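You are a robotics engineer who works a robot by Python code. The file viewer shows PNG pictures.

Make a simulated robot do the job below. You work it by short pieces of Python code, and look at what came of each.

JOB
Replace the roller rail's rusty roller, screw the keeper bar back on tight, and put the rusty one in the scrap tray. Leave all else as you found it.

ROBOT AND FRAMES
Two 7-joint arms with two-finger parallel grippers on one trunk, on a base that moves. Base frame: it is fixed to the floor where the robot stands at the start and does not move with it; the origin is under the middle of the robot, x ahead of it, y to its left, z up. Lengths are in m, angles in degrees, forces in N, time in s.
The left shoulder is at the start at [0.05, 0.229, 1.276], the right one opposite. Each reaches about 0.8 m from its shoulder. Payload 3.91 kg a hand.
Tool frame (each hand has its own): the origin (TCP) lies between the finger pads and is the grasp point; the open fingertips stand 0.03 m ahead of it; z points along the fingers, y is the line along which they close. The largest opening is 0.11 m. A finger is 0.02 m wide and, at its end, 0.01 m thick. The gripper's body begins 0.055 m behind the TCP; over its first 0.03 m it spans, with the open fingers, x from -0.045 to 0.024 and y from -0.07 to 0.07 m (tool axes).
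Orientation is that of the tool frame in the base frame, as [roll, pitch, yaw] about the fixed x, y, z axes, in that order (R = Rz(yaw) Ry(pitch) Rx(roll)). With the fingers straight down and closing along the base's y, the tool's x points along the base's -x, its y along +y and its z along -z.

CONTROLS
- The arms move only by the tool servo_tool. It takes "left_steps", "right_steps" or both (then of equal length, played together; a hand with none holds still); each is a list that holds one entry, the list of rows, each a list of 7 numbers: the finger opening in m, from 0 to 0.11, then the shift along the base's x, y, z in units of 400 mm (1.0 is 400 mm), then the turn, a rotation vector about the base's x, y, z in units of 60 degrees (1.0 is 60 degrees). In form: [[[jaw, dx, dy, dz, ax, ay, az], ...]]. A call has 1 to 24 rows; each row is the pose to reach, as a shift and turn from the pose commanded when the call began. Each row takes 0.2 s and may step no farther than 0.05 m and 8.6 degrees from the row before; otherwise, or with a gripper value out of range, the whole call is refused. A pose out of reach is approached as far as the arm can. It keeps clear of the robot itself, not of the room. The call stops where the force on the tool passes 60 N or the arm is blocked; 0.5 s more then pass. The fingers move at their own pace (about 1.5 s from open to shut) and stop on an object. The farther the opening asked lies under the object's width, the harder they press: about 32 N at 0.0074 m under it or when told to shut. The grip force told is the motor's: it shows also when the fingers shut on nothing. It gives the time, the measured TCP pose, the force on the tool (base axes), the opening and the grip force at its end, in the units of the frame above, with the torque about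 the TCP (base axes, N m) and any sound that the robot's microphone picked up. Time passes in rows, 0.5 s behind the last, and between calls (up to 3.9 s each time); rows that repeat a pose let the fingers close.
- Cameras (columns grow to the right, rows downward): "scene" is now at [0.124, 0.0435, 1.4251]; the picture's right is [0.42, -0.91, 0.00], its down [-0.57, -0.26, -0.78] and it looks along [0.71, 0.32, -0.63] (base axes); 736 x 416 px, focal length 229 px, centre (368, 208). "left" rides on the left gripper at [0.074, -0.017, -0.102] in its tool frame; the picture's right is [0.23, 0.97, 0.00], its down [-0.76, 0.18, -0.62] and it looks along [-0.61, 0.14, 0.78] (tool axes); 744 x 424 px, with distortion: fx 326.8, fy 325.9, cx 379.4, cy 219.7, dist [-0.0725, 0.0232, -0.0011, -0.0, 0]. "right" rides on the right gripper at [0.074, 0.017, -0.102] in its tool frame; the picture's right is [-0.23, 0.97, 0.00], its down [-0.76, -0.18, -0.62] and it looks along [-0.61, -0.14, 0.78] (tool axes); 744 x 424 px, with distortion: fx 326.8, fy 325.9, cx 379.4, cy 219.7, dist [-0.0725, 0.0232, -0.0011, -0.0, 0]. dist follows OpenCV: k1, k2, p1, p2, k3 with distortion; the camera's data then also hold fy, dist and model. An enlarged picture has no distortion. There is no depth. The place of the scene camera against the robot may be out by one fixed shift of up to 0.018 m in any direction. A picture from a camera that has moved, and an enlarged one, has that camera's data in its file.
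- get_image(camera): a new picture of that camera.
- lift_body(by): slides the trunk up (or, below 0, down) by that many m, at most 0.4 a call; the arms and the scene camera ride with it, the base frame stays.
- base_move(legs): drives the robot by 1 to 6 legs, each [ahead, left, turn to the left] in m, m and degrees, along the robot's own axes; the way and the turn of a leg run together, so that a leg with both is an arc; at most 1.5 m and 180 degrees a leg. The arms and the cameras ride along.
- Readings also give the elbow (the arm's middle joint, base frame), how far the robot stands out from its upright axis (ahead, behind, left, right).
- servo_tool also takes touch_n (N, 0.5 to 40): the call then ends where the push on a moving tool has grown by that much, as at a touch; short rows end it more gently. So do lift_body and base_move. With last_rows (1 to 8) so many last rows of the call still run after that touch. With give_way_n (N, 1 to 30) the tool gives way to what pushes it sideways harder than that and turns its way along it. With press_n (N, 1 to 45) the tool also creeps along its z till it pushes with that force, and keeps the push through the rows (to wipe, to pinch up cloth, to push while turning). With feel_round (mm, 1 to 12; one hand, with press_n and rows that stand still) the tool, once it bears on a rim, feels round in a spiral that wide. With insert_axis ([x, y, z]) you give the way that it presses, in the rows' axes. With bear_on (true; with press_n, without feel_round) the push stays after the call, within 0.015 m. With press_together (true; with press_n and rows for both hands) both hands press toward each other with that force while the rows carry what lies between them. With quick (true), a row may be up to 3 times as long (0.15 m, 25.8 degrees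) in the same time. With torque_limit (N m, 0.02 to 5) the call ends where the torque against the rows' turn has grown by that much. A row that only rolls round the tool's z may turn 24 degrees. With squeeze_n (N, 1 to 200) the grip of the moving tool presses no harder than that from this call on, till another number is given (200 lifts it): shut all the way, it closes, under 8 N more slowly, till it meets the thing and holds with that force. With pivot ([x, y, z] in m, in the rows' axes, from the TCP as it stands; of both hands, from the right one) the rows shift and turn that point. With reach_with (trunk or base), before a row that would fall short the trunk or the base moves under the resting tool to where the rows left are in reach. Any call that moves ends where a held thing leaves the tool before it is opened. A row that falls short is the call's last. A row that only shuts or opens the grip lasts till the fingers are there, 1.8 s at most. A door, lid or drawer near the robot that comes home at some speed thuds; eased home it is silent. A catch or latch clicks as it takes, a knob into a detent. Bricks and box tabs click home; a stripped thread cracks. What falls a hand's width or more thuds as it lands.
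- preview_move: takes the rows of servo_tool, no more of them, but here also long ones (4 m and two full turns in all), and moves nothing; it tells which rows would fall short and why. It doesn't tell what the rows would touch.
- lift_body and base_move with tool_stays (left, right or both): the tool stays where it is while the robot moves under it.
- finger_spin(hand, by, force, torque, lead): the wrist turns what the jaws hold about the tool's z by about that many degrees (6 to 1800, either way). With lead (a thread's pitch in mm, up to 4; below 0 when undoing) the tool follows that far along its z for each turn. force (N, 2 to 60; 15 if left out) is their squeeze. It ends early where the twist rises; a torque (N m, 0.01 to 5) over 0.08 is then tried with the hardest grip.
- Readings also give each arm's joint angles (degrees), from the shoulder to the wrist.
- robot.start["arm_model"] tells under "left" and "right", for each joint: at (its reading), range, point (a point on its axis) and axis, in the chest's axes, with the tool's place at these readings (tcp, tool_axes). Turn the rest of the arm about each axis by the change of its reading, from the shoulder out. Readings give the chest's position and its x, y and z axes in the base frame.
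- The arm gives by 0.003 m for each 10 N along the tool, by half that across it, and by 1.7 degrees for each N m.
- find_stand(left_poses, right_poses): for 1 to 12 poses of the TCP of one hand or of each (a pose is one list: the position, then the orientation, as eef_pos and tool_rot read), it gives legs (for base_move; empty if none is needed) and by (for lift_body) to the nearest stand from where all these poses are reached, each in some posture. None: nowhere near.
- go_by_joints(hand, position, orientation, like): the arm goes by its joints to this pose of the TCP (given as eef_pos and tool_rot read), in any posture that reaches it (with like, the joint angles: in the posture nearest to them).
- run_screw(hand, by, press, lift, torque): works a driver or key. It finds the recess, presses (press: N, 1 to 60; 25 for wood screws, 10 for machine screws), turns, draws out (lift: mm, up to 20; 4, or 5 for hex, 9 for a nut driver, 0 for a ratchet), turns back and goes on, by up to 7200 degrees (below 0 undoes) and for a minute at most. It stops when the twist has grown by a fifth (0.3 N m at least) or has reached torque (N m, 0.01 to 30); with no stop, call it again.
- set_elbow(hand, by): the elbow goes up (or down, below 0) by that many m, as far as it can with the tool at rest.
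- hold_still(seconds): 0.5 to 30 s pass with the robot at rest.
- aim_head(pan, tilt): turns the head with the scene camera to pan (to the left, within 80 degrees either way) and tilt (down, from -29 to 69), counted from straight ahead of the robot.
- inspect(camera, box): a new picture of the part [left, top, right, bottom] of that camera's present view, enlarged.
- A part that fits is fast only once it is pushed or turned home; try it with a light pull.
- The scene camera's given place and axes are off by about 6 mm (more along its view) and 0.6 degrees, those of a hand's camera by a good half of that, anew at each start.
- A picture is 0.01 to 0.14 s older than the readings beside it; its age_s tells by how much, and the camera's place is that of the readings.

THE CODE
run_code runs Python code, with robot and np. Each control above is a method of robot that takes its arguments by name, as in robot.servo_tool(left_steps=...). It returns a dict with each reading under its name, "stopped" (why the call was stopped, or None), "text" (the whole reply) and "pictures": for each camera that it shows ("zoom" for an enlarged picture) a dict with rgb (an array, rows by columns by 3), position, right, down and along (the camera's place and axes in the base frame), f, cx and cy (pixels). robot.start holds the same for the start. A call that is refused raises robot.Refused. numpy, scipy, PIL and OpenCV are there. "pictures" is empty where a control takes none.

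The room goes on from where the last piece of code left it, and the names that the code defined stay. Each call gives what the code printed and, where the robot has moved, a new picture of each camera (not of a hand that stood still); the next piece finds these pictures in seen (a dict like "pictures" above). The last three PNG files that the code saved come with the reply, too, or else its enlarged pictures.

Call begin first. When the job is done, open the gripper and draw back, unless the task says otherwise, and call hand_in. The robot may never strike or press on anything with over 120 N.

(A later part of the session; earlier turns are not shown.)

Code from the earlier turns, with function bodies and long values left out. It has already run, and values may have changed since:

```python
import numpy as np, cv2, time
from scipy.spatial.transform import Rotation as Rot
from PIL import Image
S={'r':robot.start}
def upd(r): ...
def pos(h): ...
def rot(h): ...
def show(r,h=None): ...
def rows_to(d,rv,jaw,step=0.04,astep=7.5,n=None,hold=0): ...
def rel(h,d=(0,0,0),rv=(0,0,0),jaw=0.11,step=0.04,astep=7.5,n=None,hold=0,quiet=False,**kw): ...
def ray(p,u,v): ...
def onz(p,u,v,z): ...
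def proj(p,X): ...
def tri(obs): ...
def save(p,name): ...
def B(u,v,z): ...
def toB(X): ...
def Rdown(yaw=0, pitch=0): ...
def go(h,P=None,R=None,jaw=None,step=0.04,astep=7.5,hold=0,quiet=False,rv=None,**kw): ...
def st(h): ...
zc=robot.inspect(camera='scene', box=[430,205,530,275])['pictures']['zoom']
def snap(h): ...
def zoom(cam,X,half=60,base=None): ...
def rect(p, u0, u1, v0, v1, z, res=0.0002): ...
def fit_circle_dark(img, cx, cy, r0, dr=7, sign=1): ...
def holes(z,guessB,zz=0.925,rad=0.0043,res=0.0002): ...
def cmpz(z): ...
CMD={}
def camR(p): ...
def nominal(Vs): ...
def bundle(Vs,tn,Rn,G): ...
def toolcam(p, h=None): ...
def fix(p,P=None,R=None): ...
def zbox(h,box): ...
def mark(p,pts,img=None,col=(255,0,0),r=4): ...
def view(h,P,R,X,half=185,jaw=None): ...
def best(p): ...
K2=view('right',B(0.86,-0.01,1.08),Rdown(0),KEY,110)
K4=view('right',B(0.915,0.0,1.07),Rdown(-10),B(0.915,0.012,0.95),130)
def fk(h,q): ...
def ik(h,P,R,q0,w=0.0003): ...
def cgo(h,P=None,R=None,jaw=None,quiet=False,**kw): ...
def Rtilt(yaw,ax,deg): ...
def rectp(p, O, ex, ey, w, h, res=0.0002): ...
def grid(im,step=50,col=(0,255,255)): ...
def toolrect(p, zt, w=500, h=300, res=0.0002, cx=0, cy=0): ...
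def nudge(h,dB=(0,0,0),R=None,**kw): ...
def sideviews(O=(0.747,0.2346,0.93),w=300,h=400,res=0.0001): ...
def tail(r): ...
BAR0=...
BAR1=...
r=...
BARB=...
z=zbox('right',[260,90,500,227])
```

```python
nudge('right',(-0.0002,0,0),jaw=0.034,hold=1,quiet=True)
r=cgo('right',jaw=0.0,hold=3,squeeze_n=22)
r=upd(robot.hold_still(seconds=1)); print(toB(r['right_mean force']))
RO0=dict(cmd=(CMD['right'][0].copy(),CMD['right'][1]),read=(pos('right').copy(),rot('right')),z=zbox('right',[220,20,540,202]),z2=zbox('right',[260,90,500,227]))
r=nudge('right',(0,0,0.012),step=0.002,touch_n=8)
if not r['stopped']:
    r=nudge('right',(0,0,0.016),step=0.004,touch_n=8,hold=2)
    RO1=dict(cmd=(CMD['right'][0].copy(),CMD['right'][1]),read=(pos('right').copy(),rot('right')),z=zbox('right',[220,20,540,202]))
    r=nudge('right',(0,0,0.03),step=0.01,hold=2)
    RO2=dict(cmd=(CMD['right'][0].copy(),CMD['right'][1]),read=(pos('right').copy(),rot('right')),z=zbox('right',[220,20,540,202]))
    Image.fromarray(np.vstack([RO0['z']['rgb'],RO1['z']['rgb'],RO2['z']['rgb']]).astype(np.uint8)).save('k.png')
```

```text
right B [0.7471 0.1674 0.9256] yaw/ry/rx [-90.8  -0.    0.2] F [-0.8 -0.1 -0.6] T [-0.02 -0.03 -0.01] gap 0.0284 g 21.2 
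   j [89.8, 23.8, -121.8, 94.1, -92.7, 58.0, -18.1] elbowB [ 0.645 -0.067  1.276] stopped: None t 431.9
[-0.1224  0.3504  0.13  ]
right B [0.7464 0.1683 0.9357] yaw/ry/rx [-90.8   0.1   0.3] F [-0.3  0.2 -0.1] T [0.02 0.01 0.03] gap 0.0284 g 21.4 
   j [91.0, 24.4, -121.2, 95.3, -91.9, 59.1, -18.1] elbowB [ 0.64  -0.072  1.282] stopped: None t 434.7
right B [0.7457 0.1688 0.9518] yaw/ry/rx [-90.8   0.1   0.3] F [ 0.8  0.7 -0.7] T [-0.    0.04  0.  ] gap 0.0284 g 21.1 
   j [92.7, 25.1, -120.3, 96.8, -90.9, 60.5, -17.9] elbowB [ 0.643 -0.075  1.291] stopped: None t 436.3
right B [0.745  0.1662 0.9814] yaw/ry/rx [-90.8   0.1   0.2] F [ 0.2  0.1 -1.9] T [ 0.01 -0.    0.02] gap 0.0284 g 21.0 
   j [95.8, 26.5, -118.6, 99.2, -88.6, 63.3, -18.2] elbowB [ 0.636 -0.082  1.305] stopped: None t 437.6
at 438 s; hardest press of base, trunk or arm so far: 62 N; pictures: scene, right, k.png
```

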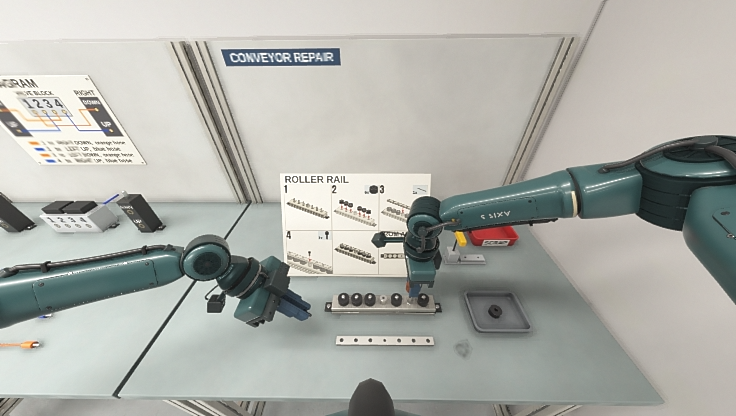

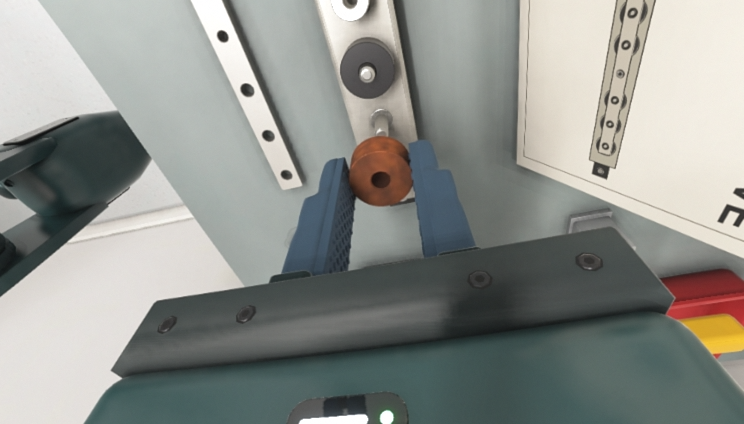

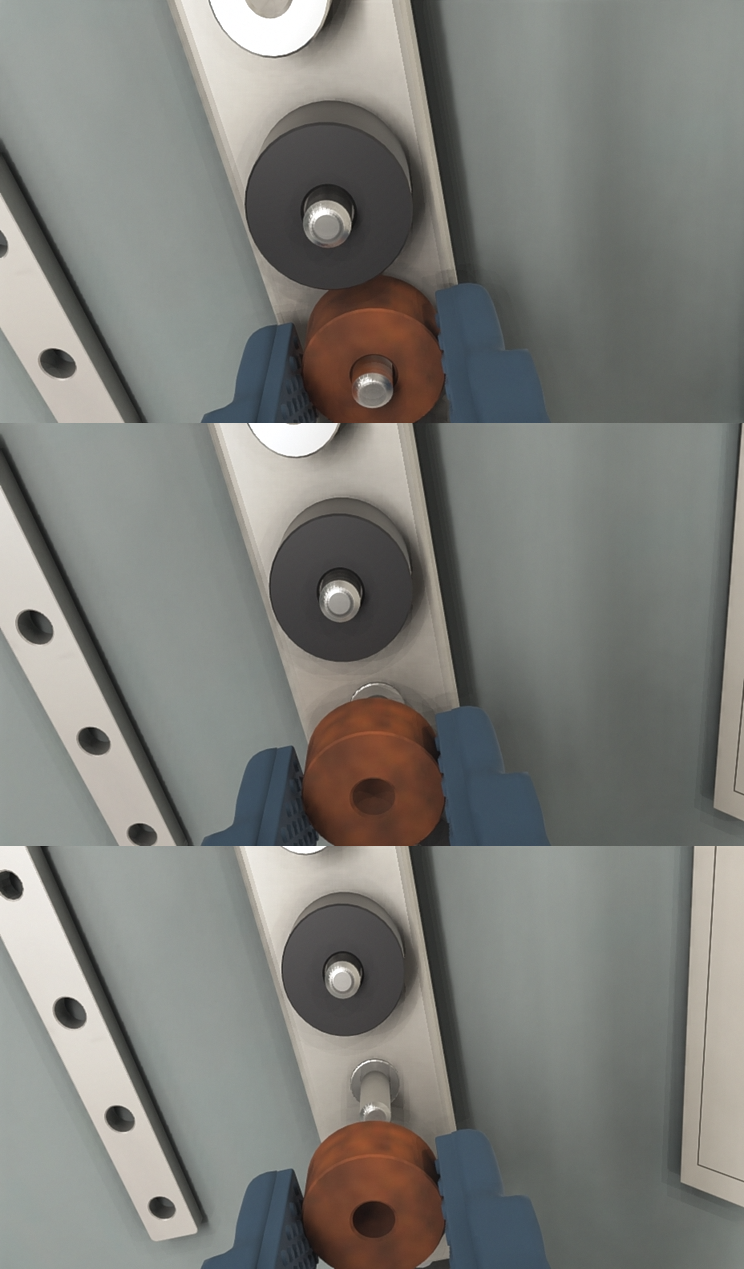

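```python
k4=best(K4[0]); k2=best(K2[0])
for n,o in dict(BL=[(k4,365,240),(k2,362,260),(zc,287,58)],FL=[(k4,330,163),(k2,338,186),(zc,345,190)],BR=[(k4,265,268),(zc,520,58)],FR=[(k4,211,211),(zc,601,186)]).items():
    X,e=tri(o); print(n,toB(X),np.round(e,4))
q=np.array(S['r']['right_joint angles'])
for P,R in [(B(0.75,-0.02,1.03),Rdown(-60)),(B(0.85,-0.12,1.02),Rdown(-30,15)),(B(1.0,-0.14,0.98),Rdown(-20,35)),(B(1.0,-0.14,0.89),Rdown(-20,35)),(B(1.0,-0.14,0.89),Rdown(-20,45))]:
    q,e=ik('right',P,R,q); print(np.round(q),round(e,4),toB(fk('right',q)[2][3]))
print(toB(S['r']['chest position']))
```

```text
BL [ 1.0627 -0.0807  0.9046] [0.001  0.0028 0.0032]
FL [ 0.9621 -0.0782  0.8952] [0.0047 0.0064 0.0026]
BR [ 1.0456 -0.2015  0.921 ] [0.002 0.002]
FR [ 0.9638 -0.2175  0.9008] [0.0014 0.0014]
[ 104.   56. -121.  104.  -87.   70.  -75.] 0.0004 [ 0.5367 -0.2061  1.3212]
[  99.   58. -119.   83.  -89.   56. -124.] 0.0005 [ 0.5327 -0.2107  1.305 ]
[  80.   37. -107.   40.  -80.   35. -157.] 0.001 [ 0.6077 -0.1302  1.2361]
[  65.   26.  -85.   19.  -87.   30. -170.] 0.0544 [ 0.615 -0.075  1.164]
[  61.   31.  -81.   28.  -88.   20. -170.] 0.0049 [ 0.5966 -0.1001  1.1534]
[0.3049 0.272  1.2853]
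at 438 s; hardest press of base, trunk or arm so far: 62 N; pictures: none, as the robot has not moved
```

```python
nudge('right',(0,0,0.04),quiet=True)
nudge('left',(0,0,0.03),quiet=True)
r=upd(robot.lift_body(by=-0.08,tool_stays='both')); print(tail(r),r['chest position']); st('left'); st('right')
for h in ('left','right'): print(h,toB(pos(h)-CMD[h][0])); CMD[h]=[pos(h).copy(),rot(h)]
def Ryt(yaw,tilt): return Rdown(yaw)*Rot.from_euler('y',-tilt,degrees=True)
print(toB(Ryt(-25,30).apply([0,0,1])))
q=np.array(S['r']['right_joint angles'])
for P,R in [(B(0.75,0.0,1.03),Rdown(-60)),(B(0.85,-0.11,1.02),Ryt(-30,20)),(B(1.0,-0.14,0.98),Ryt(-30,35)),(B(1.0,-0.14,0.90),Ryt(-30,35))]:
    q,e=ik('right',P,R,q); print(np.round(q),round(e,4),toB(fk('right',q)[2][3]))
```

```text
stops so far: 1 [0.2645, 0.3115, 1.2049]
left B [0.6757 0.4184 1.0309] yaw/ry/rx [-91.1  -0.2 -35. ] F [0.4 0.4 0.1] T [-0.01 -0.03  0.02] gap 0.0089 g 19.8 
   j [83.8, 65.4, -86.7, 124.1, 106.4, -60.1, -37.8] elbowB [0.504 0.774 1.192] stopped: None t 441.1
right B [0.7447 0.168  1.0209] yaw/ry/rx [-90.8   0.1   0.2] F [-0.3  0.3 -0.6] T [-0.02 -0.03 -0.02] gap 0.0284 g 21.1 
   j [108.5, 29.8, -111.9, 103.2, -76.6, 74.4, -20.7] elbowB [ 0.621 -0.097  1.286] stopped: None t 441.1
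left [ 0.0007 -0.0016  0.0009]
right [-0.0016 -0.0011 -0.0016]
[ 0.4532 -0.2113 -0.866 ]
[ 111.   56. -115.  106.  -80.   80.  -73.] 0.0004 [ 0.5338 -0.2037  1.2666]
[ 110.   57. -120.   91.  -98.   68. -114.] 0.0003 [ 0.5299 -0.2081  1.2597]
[  94.   35. -118.   50. -100.   49. -124.] 0.0004 [ 0.6181 -0.122   1.2158]
[  85.   31. -118.   41. -100.   42. -124.] 0.0001 [ 0.6277 -0.1015  1.1693]
at 441 s; hardest press of base, trunk or arm so far: 62 N; pictures: scene, right, left
```

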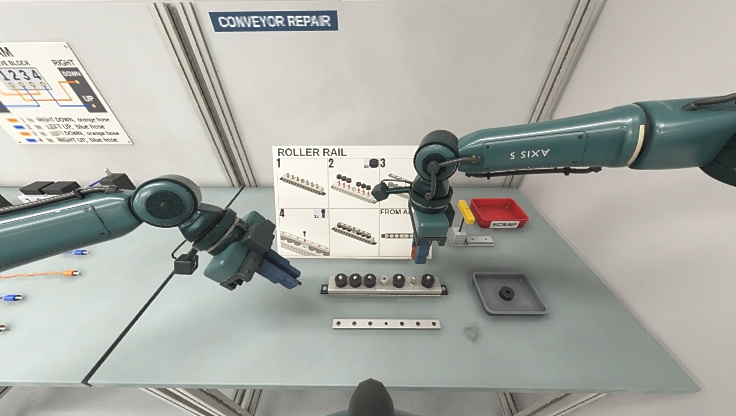

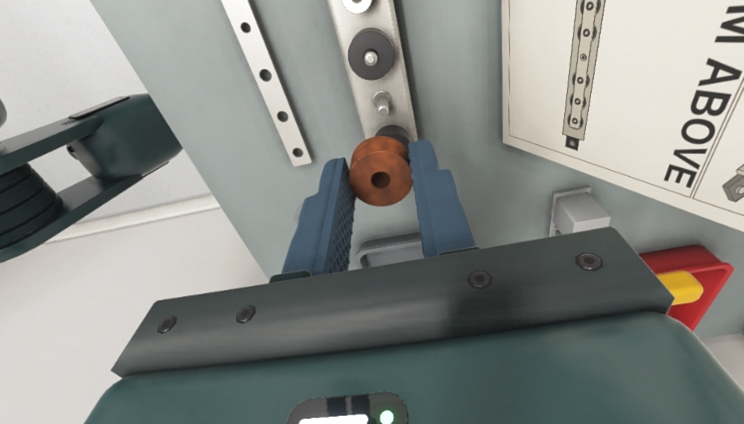

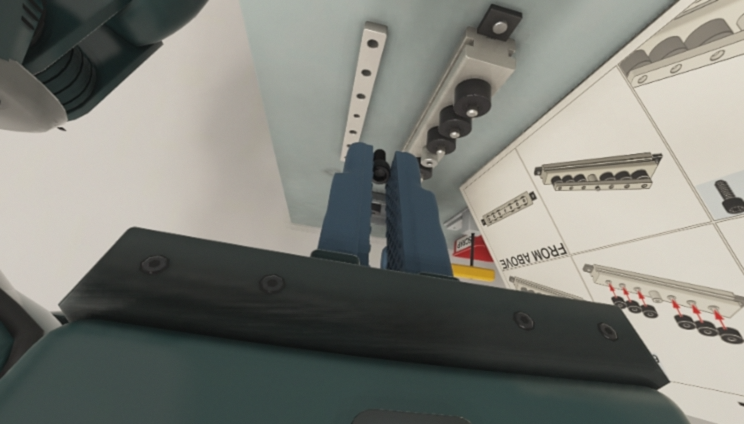

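```python
cgo('right',B(0.80,0.03,1.06),Rdown(-55),step=0.03); print(S['r']['stands out'])
cgo('right',B(0.90,-0.08,1.06),Ryt(-30,15),step=0.03); print(S['r']['stands out'])
cgo('right',B(1.0,-0.145,1.02),Ryt(-25,30),step=0.03,quiet=True)
cgo('right',B(1.0,-0.145,0.96),step=0.02,hold=2); print(S['r']['stands out'])
p=best(snap('right'))
im=grid(rectp(p,(1.015,-0.15,0.897),(0,-1,0),(1,0,0),600,500,0.0004))
Image.fromarray(im).save('k.png')
```

```text
right B [0.7992 0.0294 1.0617] yaw/ry/rx [-55.4  -0.1  -0. ] F [ 0.7  0.  -0.8] T [0.   0.   0.02] gap 0.0284 g 21.0 
   j [109.8, 45.8, -109.9, 93.8, -76.9, 83.7, -79.8] elbowB [ 0.572 -0.166  1.279] stopped: None t 443.3
[0.554, 0.295, 0.564, 0.509]
right B [ 0.9011 -0.0794  1.0621] yaw/ry/rx [-31.1 -13.   -7.7] F [ 0.4 -0.1 -0.3] T [-0.02 -0.01 -0.01] gap 0.0284 g 21.0 
   j [106.0, 45.1, -110.0, 72.8, -89.4, 77.0, -122.7] elbowB [ 0.579 -0.164  1.264] stopped: None t 444.8
[0.633, 0.295, 0.564, 0.503]
right B [ 1.0008 -0.1442  0.9624] yaw/ry/rx [-28.4 -27.  -13.4] F [ 0.1  0.5 -1. ] T [ 0.02  0.01 -0.03] gap 0.0284 g 20.9 
   j [88.3, 34.2, -108.2, 41.7, -95.3, 51.5, -140.2] elbowB [ 0.621 -0.117  1.195] stopped: None t 447.7
[0.727, 0.295, 0.564, 0.463]
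at 448 s; hardest press of base, trunk or arm so far: 62 N; pictures: scene, right, k.png
```

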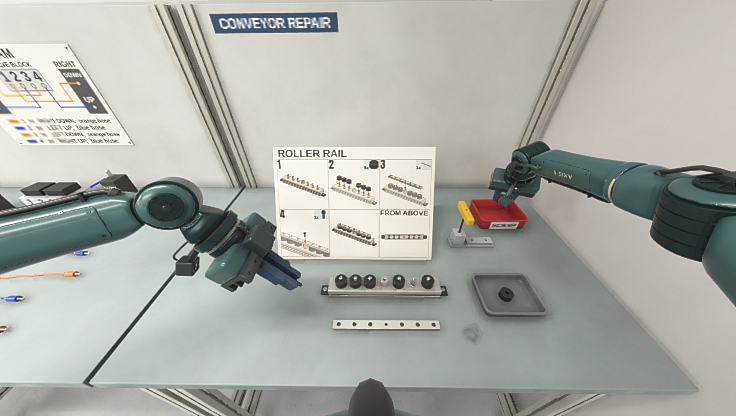

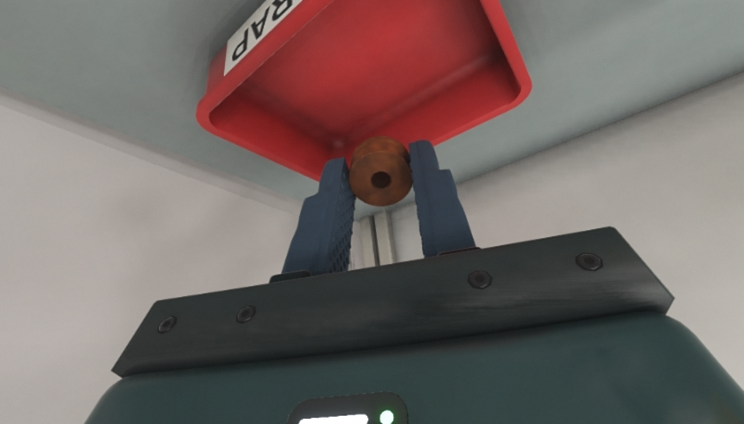

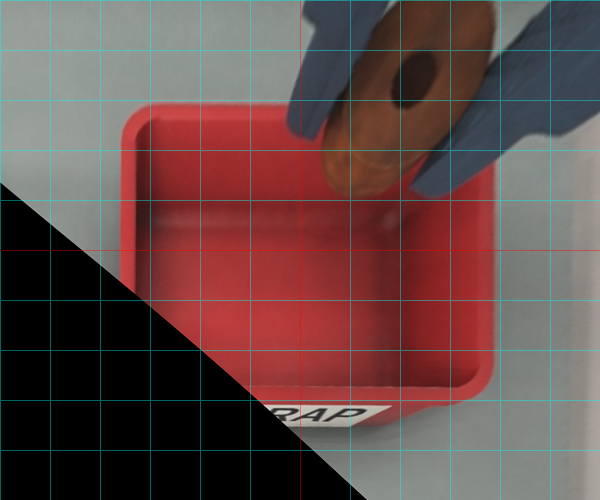

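```python
r=cgo('right',B(1.003,-0.147,0.915),step=0.01,touch_n=3)
if not r['stopped']: r=nudge('right',(0,0,-0.022),step=0.001,touch_n=2.5)
print(tail(r))
if pos('right')[2]<0.908:
    nudge('right',(0,0,0.0015),quiet=True)
    r=cgo('right',jaw=0.045,hold=4); print(tail(r))
    r=nudge('right',(-0.01,0.004,0.03),step=0.01,quiet=True)
    r=nudge('right',(0,0,0.06),step=0.02,hold=2); print(tail(r))
```

```text
right B [ 1.0045 -0.1472  0.9171] yaw/ry/rx [-28.5 -27.  -13.6] F [ 1.  -0.  -0.6] T [-0.   -0.01  0.  ] gap 0.0284 g 21.5 
   j [82.2, 30.1, -106.8, 33.2, -93.7, 47.2, -143.9] elbowB [ 0.628 -0.097  1.164] stopped: None t 450.0
right B [ 1.0041 -0.1474  0.9004] yaw/ry/rx [-28.3 -27.  -13.3] F [-0.3  0.   0.5] T [ 0.02  0.04 -0.01] gap 0.0284 g 21.0 
   j [80.0, 28.5, -106.2, 29.9, -93.0, 45.7, -145.4] elbowB [ 0.634 -0.087  1.156] stopped: stopped in row 20 (right hand): the force on the tool changed by as much as was asked; the commanded pose now lies on the row's line, as far along as the tool got t 454.5
stops so far: 1 | stopped in row 20 (right hand): the force on the tool changed by as much as was asked; the commanded pose now lies on the row's line, as far along as the tool got
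right B [ 1.0039 -0.1476  0.902 ] yaw/ry/rx [-28.5 -26.9 -13.5] F [-0.2 -1.3  0.3] T [ 0.02 -0.03 -0.02] gap 0.0452 g 0.0 
   j [80.2, 28.7, -106.3, 30.3, -93.1, 45.9, -145.2] elbowB [ 0.632 -0.092  1.151] stopped: None t 456.2
stops so far: 1
right B [ 0.9929 -0.1422  0.9915] yaw/ry/rx [-28.5 -26.9 -13.5] F [-0.3  0.  -0.6] T [ 0.01 -0.   -0.03] gap 0.0452 g 0.0 
   j [92.1, 37.4, -107.9, 48.2, -97.3, 54.9, -137.5] elbowB [ 0.613 -0.132  1.21 ] stopped: None t 458.6
stops so far: 1
at 459 s; hardest press of base, trunk or arm so far: 62 N; pictures: scene, right
```

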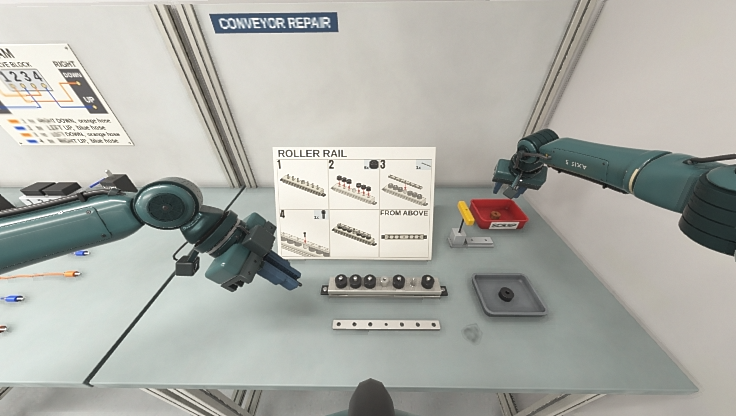

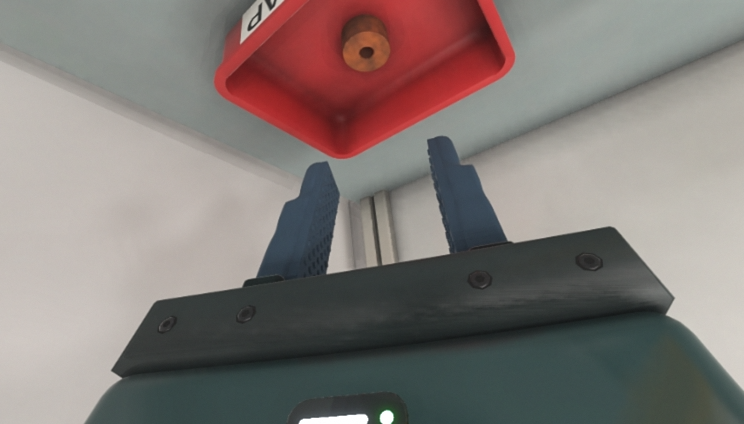

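```python
cgo('right',B(0.97,-0.13,1.05),quiet=True)
cgo('right',B(0.88,-0.08,1.06),Ryt(-30,10),step=0.03,quiet=True)
cgo('right',B(0.80,-0.03,1.05),Rdown(-50),step=0.03); print(S['r']['stands out'])
r=upd(robot.lift_body(by=0.075,tool_stays='both')); print(tail(r),r['chest position']); st('left')
for h in ('left','right'): CMD[h]=[pos(h).copy(),rot(h)]
cgo('right',B(0.76,-0.045,1.0),Rdown(-91.1),step=0.03); print(S['r']['stands out'])
cgo('right',B(0.7271,-0.050,0.94),step=0.02,jaw=0.046,hold=3); print(S['r']['stands out'])
z=zbox('right',[260,60,500,197])
Image.fromarray(grid(toolrect(z,pos('right')[2]-0.8785,744,450,0.0001))).save('k.png')
```

```text
right B [ 0.7992 -0.0301  1.0492] yaw/ry/rx [-50.2  -0.1  -0.6] F [0.6 0.3 0. ] T [0.01 0.01 0.01] gap 0.0452 g 0.1 
   j [105.7, 53.2, -106.4, 92.6, -81.3, 86.1, -92.1] elbowB [ 0.547 -0.195  1.258] stopped: None t 461.8
[0.552, 0.295, 0.564, 0.534]
stops so far: 1 [0.2628, 0.3111, 1.2826]
left B [0.677  0.42   1.0297] yaw/ry/rx [-91.1  -0.2 -35. ] F [-0.3 -0.5  0.2] T [-0.01  0.01  0.01] gap 0.0089 g 19.1 
   j [75.7, 63.7, -93.0, 121.0, 98.5, -51.1, -41.9] elbowB [0.505 0.767 1.242] stopped: None t 463.5
right B [ 0.7604 -0.0447  1.0023] yaw/ry/rx [-91.4   0.   -0.1] F [0.  0.1 0.5] T [-0.02  0.03  0.02] gap 0.0452 g 0.1 
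   j [95.1, 58.4, -113.4, 99.4, -90.4, 70.9, -48.3] elbowB [ 0.531 -0.208  1.288] stopped: None t 465.1
[0.513, 0.295, 0.56, 0.553]
right B [ 0.7298 -0.0511  0.941 ] yaw/ry/rx [-91.    0.1  -0.1] F [-0.8  0.2 -0.1] T [-0.02  0.    0.01] gap 0.0452 g 0.0 
   j [88.3, 60.1, -116.9, 101.5, -97.0, 62.5, -45.8] elbowB [ 0.521 -0.218  1.272] stopped: None t 466.6
[0.482, 0.295, 0.56, 0.559]
at 467 s; hardest press of base, trunk or arm so far: 62 N; pictures: scene, right, k.png
```

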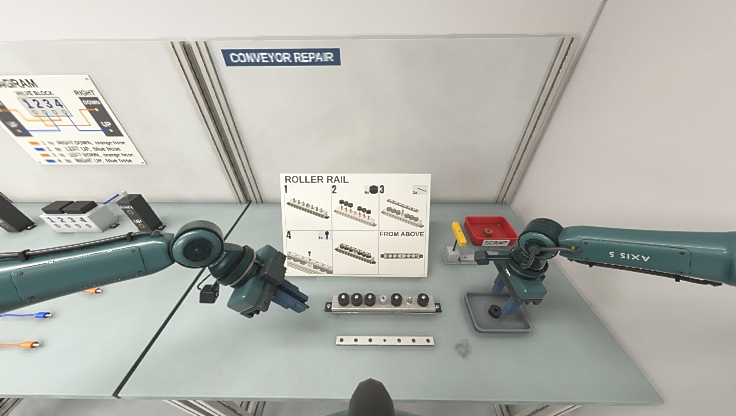

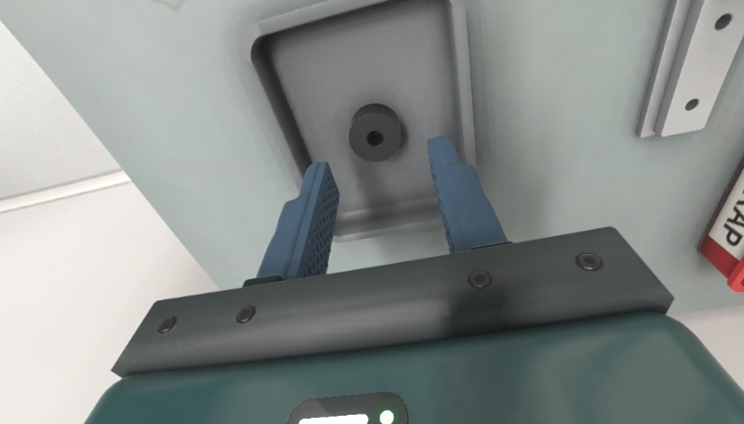

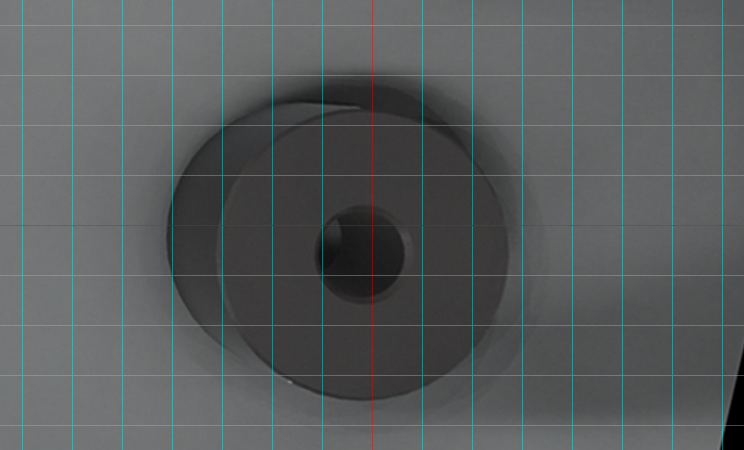

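```python
nudge('right',(-0.003,0.0009,-0.025),quiet=True,step=0.015)
nudge('right',(0,0,-0.019),step=0.006,hold=3,touch_n=4)
z=zbox('right',[260,90,500,227])
Image.fromarray(grid(toolrect(z,pos('right')[2]-0.8785,744,450,0.0001))).save('k.png')
```

```text
right B [ 0.7245 -0.048   0.8977] yaw/ry/rx [-91.    0.1  -0.1] F [-0.6 -0.3 -0.1] T [-0.01 -0.02 -0.01] gap 0.0452 g 0.1 
   j [82.6, 57.4, -117.9, 98.1, -100.0, 57.1, -44.4] elbowB [ 0.531 -0.21   1.254] stopped: None t 469.0
at 469 s; hardest press of base, trunk or arm so far: 62 N; pictures: scene, right, k.png
```

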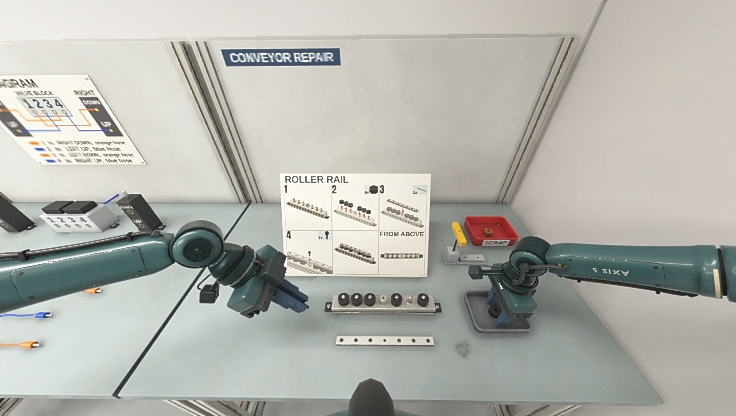

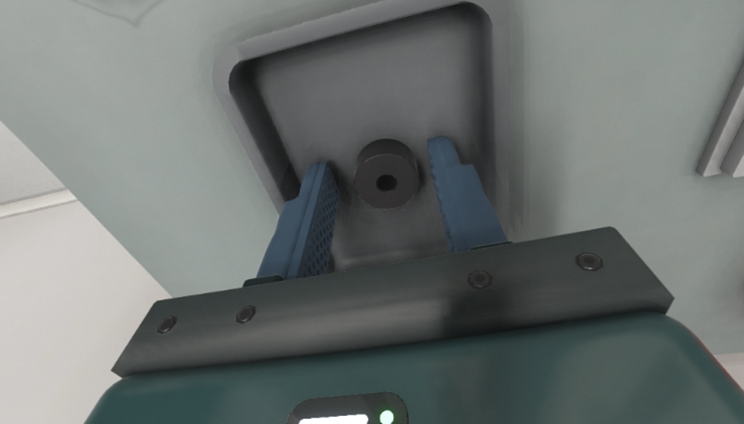

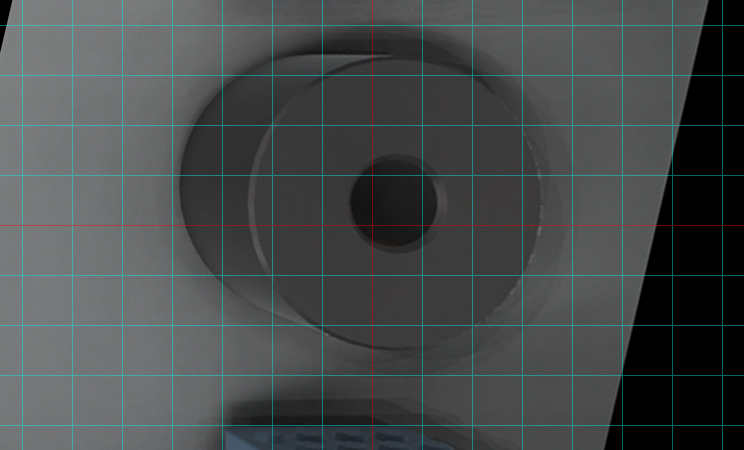

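```python
nudge('right',(0.0018,-0.002,0),jaw=0.037,hold=3)
z0=zbox('right',[260,90,500,227]); zt=pos('right')[2]-0.8785
r=cgo('right',jaw=0.0,hold=3,squeeze_n=22)
nudge('right',(0,0,0.03),step=0.008,quiet=True)
nudge('right',(0,0,0.05),step=0.02,hold=1)
z=zbox('right',[260,90,500,227])
Image.fromarray(np.hstack([grid(toolrect(z0,0.0185,450,400,0.0001)),grid(toolrect(z,0.0185,450,400,0.0001)),grid(toolrect(RO0['z2'],0.0185,450,400,0.0001))])).save('k.png')
```

```text
right B [ 0.7266 -0.0495  0.8963] yaw/ry/rx [-91.    0.1  -0.1] F [ 0.2  0.6 -0.3] T [ 0.02 -0.02 -0.05] gap 0.0372 g 0.0 
   j [82.6, 57.4, -117.7, 97.5, -99.6, 57.1, -45.1] elbowB [ 0.532 -0.21   1.251] stopped: None t 470.4
right B [ 0.7266 -0.0495  0.8963] yaw/ry/rx [-91.    0.1  -0.1] F [0.  0.2 0. ] T [ 0.02 -0.01  0.  ] gap 0.0285 g 19.5 
   j [82.6, 57.4, -117.7, 97.5, -99.6, 57.1, -45.1] elbowB [ 0.532 -0.21   1.251] stopped: None t 471.8
right B [ 0.7248 -0.0503  0.9768] yaw/ry/rx [-91.    0.1  -0.1] F [-0.1 -0.4 -0.6] T [ 0.    0.   -0.04] gap 0.0285 g 19.2 
   j [92.7, 63.0, -115.5, 105.7, -95.2, 67.5, -45.6] elbowB [ 0.509 -0.229  1.286] stopped: None t 474.0
at 474 s; hardest press of base, trunk or arm so far: 62 N; pictures: scene, right, k.png
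```

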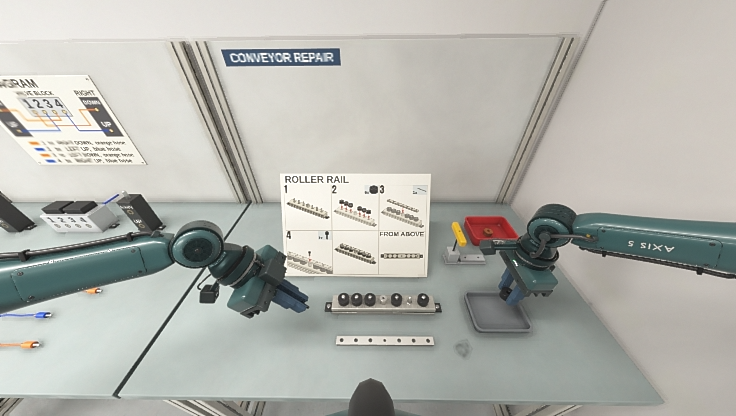

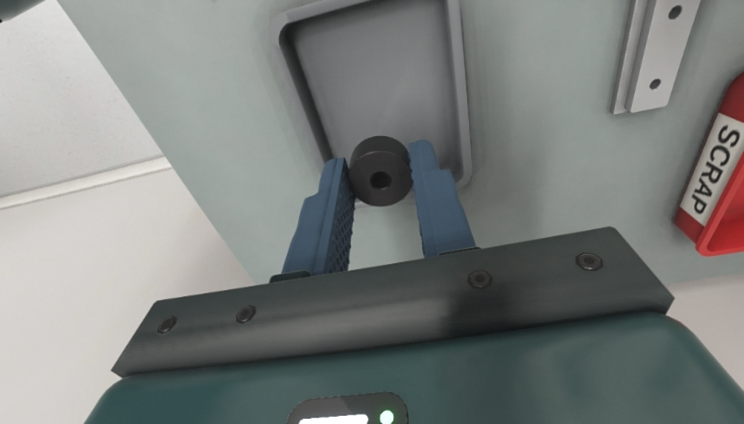

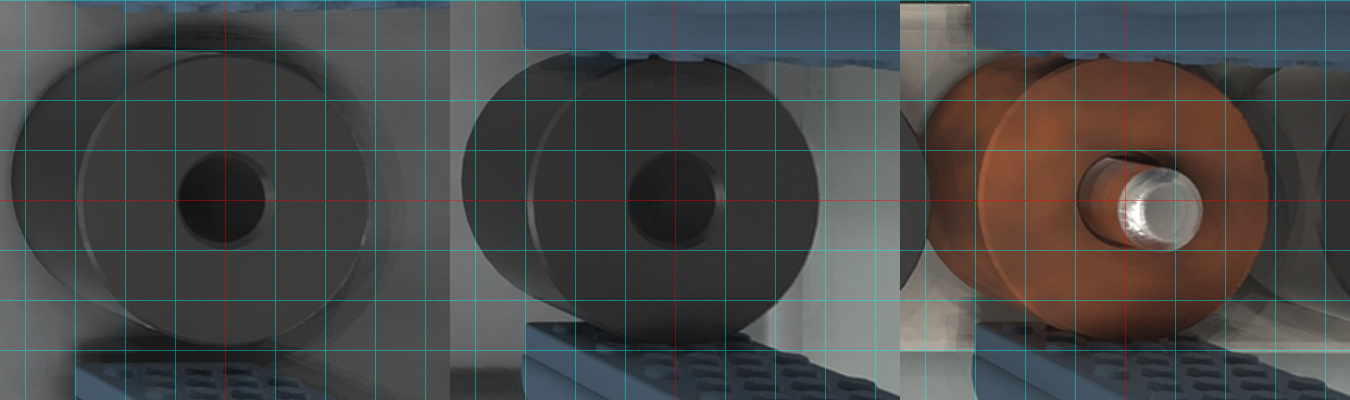

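```python
cgo('right',B(0.74,0.05,0.985),step=0.03,quiet=True)
cgo('right',B(0.7462,0.1677,0.975),Rdown(-91),step=0.03,quiet=True)
cgo('right',B(0.7462,0.1677,0.953),step=0.006,hold=3)
def pinview(z,zz): return grid(toolrect(z,zz-0.9135,400,400,0.0001,cx=0.0336))
z=zbox('right',[220,20,540,202])
Image.fromarray(np.hstack([pinview(RO0['z'],0.9245),pinview(RO1['z'],0.9522),pinview(z,pos('right')[2])])).save('k.png')
```

```text
right B [0.7479 0.1683 0.953 ] yaw/ry/rx [-91.    0.1  -0.1] F [-0.6  0.3 -1.2] T [-0.02 -0.03  0.  ] gap 0.0285 g 19.0 
   j [86.6, 27.4, -111.7, 96.2, -95.8, 67.2, -18.6] elbowB [ 0.636 -0.082  1.26 ] stopped: None t 477.9
at 478 s; hardest press of base, trunk or arm so far: 62 N; pictures: scene, right, k.png
```

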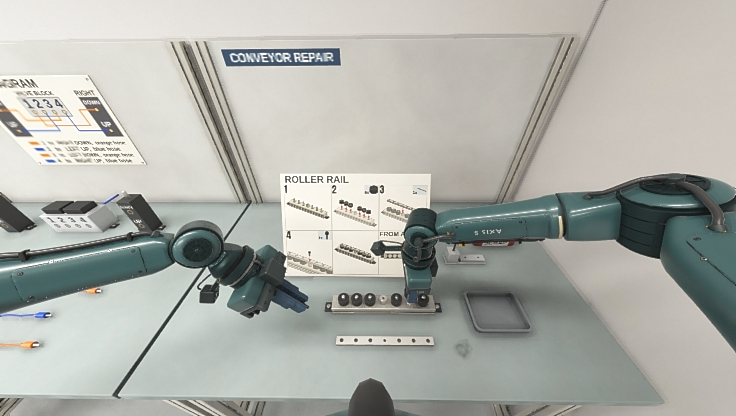

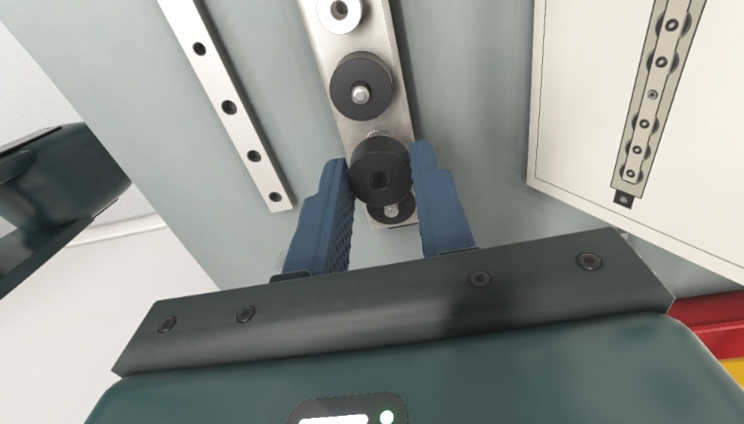

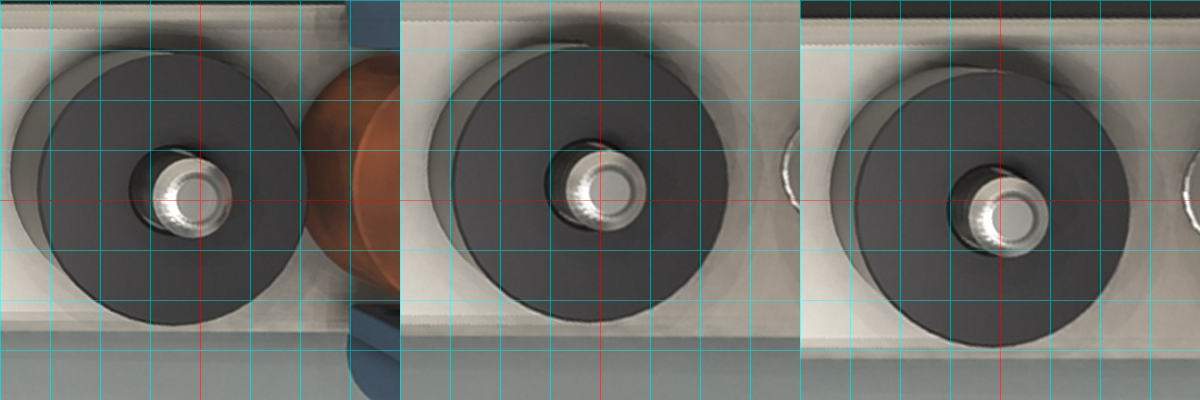

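```python
nudge('right',(-0.0017,-0.0015,-0.002),hold=3)
z=zbox('right',[220,20,540,202])
Image.fromarray(np.hstack([pinview(RO0['z'],0.9245),pinview(z,0.951)])).save('k.png')
```

```text
right B [0.7457 0.167  0.9504] yaw/ry/rx [-91.    0.1  -0.1] F [-0.9 -0.5 -1. ] T [ 0.01 -0.02  0.04] gap 0.0285 g 19.3 
   j [86.4, 27.8, -112.0, 96.6, -96.2, 67.0, -18.4] elbowB [ 0.636 -0.089  1.261] stopped: None t 478.8
at 479 s; hardest press of base, trunk or arm so far: 62 N; pictures: scene, k.png
```

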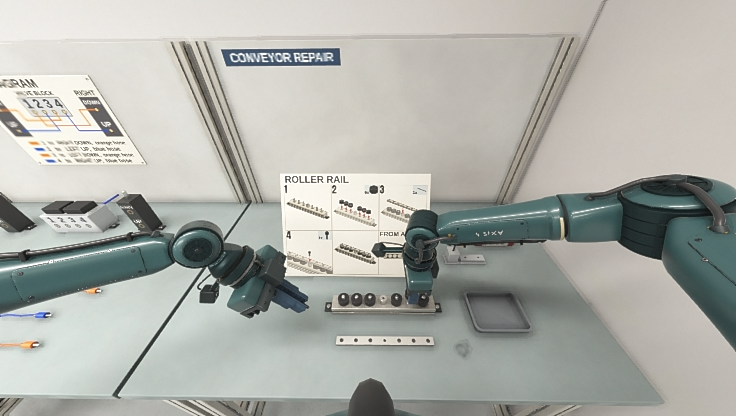

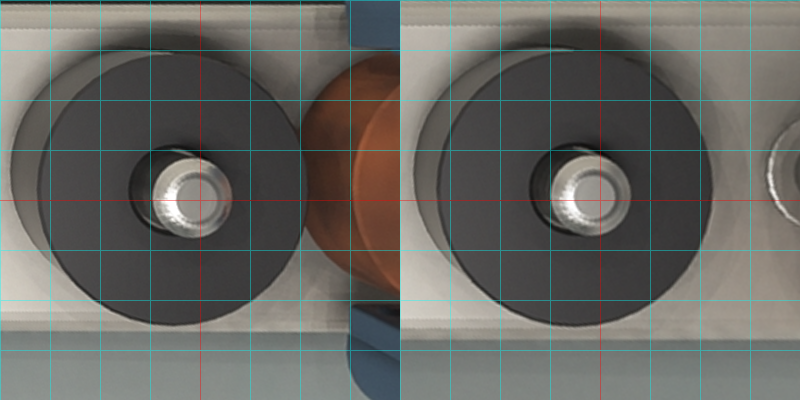

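```python
r=nudge('right',(0,0,-0.012),step=0.001,touch_n=5)
if not r['stopped']: r=nudge('right',(0,0,-0.018),step=0.001,touch_n=5)
print(tail(r))
z=zbox('right',[220,20,540,202])
Image.fromarray(np.vstack([RO0['z']['rgb'],z['rgb']]).astype(np.uint8)).save('k.png')
```

```text
right B [0.7469 0.1663 0.9395] yaw/ry/rx [-91.1   0.1  -0.1] F [-0.1 -0.1 -0.3] T [ 0.02  0.02 -0.01] gap 0.0285 g 18.8 
   j [85.2, 27.3, -112.4, 95.6, -97.1, 66.1, -18.5] elbowB [ 0.634 -0.085  1.253] stopped: None t 481.7
right B [0.7461 0.1673 0.9255] yaw/ry/rx [-91.    0.1  -0.1] F [-0.3  0.2 -1.4] T [-0.03 -0.03  0.02] gap 0.0285 g 19.0 
   j [83.4, 26.6, -112.9, 94.0, -98.3, 64.8, -18.6] elbowB [ 0.639 -0.081  1.244] stopped: stopped in row 19 (right hand): the force on the tool changed by as much as was asked; the commanded pose now lies on the row's line, as far along as the tool got t 486.4
stops so far: 1 | stopped in row 19 (right hand): the force on the tool changed by as much as was asked; the commanded pose now lies on the row's line, as far along as the tool got
at 486 s; hardest press of base, trunk or arm so far: 62 N; pictures: scene, right, k.png
```

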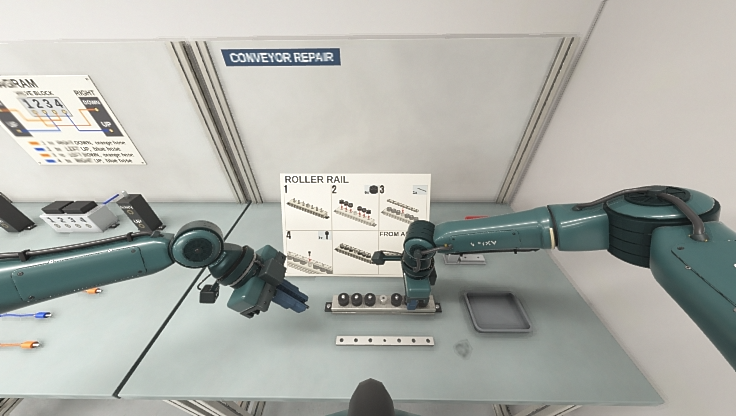

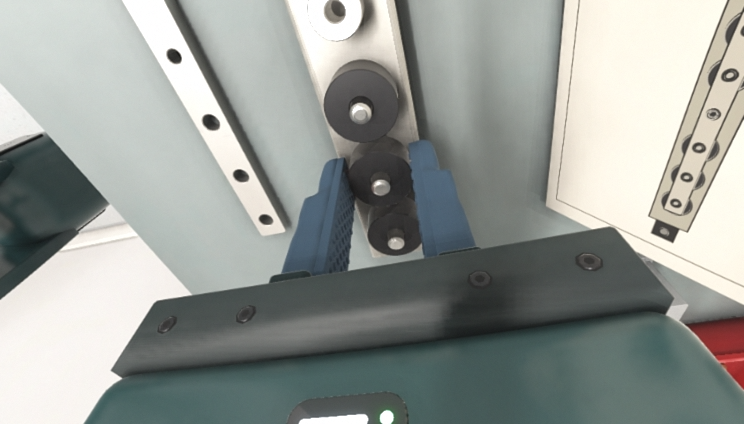

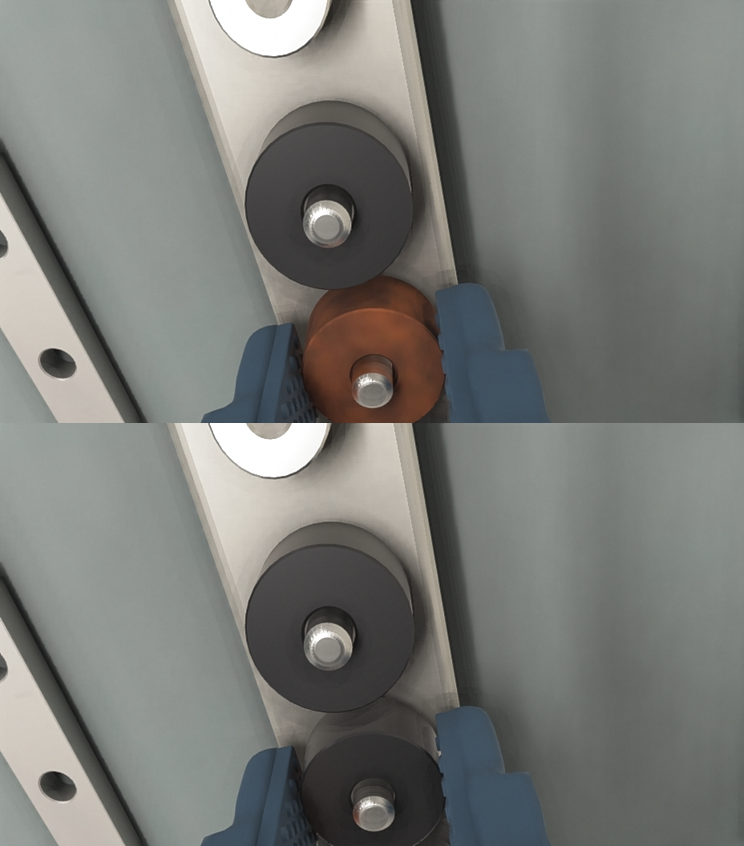

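```python
cgo('right',jaw=0.045,hold=3,quiet=True,squeeze_n=200)
nudge('right',(0,0,0.05),step=0.015,quiet=True)
cgo('right',B(0.7472,0.2346,0.975),Rdown(-91.1),hold=2)
PV=zbox('right',[160,0,600,250])
cgo('right',B(0.6635,0.2355,0.975),quiet=True,jaw=0.034)
cgo('right',B(0.6635,0.2355,0.92),quiet=True,step=0.02)
cgo('right',B(0.6635,0.2355,0.8935),step=0.006,touch_n=4,hold=3)
z=zbox('right',[220,0,540,182])
Image.fromarray(np.vstack([grid(toolrect(PV,0.975-0.9135,1100,260,0.0002)),grid(toolrect(z,0.0243,1100,260,0.0001,cx=0.03)),grid(toolrect(BARB['z'],0.0243,1100,260,0.0001,cx=0.03))])).save('k.png')
```

```text
right B [0.7466 0.2347 0.973 ] yaw/ry/rx [-91.1   0.1  -0.1] F [ 0.2 -0.4  0.4] T [-0.03  0.03  0.03] gap 0.0451 g 0.1 
   j [86.6, 17.6, -108.0, 91.6, -93.9, 71.2, -13.9] elbowB [ 0.653 -0.033  1.261] stopped: None t 490.4
right B [0.6632 0.2355 0.8922] yaw/ry/rx [-91.    0.1  -0.1] F [-0.4 -0.5  0.2] T [-0.01  0.01  0.  ] gap 0.0343 g 0.1 
   j [79.6, 17.2, -116.0, 102.0, -107.3, 64.4, 2.0] elbowB [ 0.651 -0.033  1.215] stopped: None t 495.0
at 495 s; hardest press of base, trunk or arm so far: 62 N; pictures: scene, right, k.png
```

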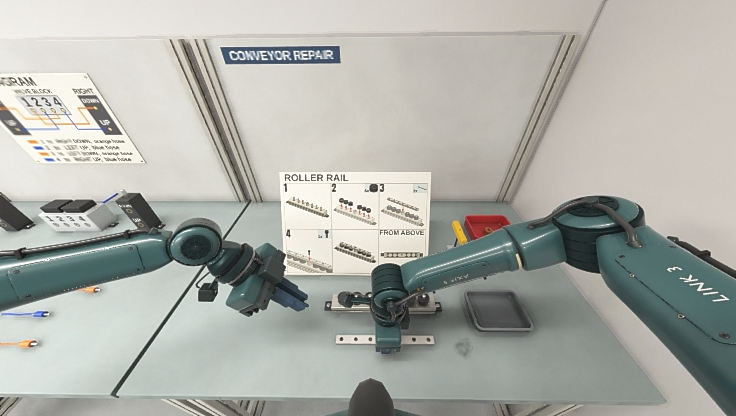

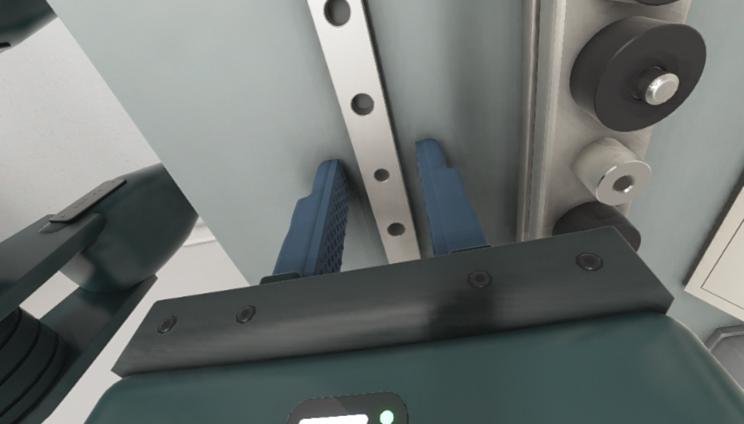

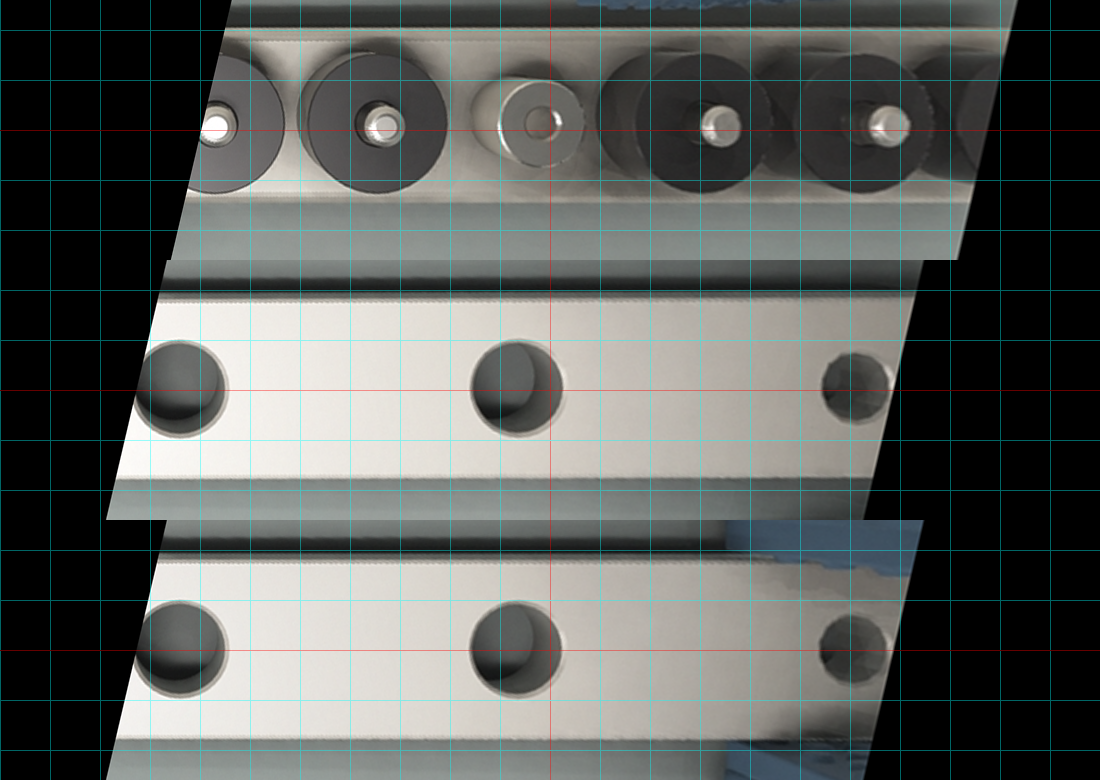

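```python
nudge('right',(0,0,0.0003),jaw=0.022,hold=1,quiet=True)
cgo('right',jaw=0.0,hold=3)
nudge('right',(0,0,0.03),step=0.008,quiet=True)
cgo('right',B(0.6635,0.2355,0.975),step=0.015,quiet=True)
cgo('right',B(0.7475,0.2352,0.975),Rdown(-91.1),step=0.015,quiet=True)
cgo('right',B(0.7475,0.2352,0.9525),step=0.005,hold=3,touch_n=4)
def barview(z,zz): return grid(toolrect(z,zz-0.9135,900,330,0.0001,cx=0.035))
z=zbox('right',[220,0,540,182]); zs=zoom('scene',B(0.747,0.2346,0.915),62)
Image.fromarray(np.vstack([barview(BAR0['z'],0.940),barview(BAR1['z'],0.9525),barview(z,0.9525),cv2.resize(np.asarray(zs['rgb']).astype(np.uint8),(900,509))])).save('k.png')
```

```text
right B [0.6632 0.2355 0.8922] yaw/ry/rx [-91.    0.1  -0.1] F [-0.6 -0.6 -0.5] T [ 0.01  0.03 -0.01] gap 0.0176 g 32.2 
   j [79.5, 17.2, -116.0, 102.0, -107.2, 64.4, 2.0] elbowB [ 0.651 -0.033  1.215] stopped: None t 497.0
right B [0.7468 0.2342 0.9488] yaw/ry/rx [-91.2  -0.4  -0.2] F [0.7 0.2 0. ] T [ 0.01  0.01 -0.02] gap 0.0176 g 31.8 
   j [85.3, 17.0, -109.5, 90.5, -95.3, 69.3, -13.7] elbowB [ 0.654 -0.032  1.251] stopped: None t 503.3
at 503 s; hardest press of base, trunk or arm so far: 62 N; pictures: scene, right, k.png
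```

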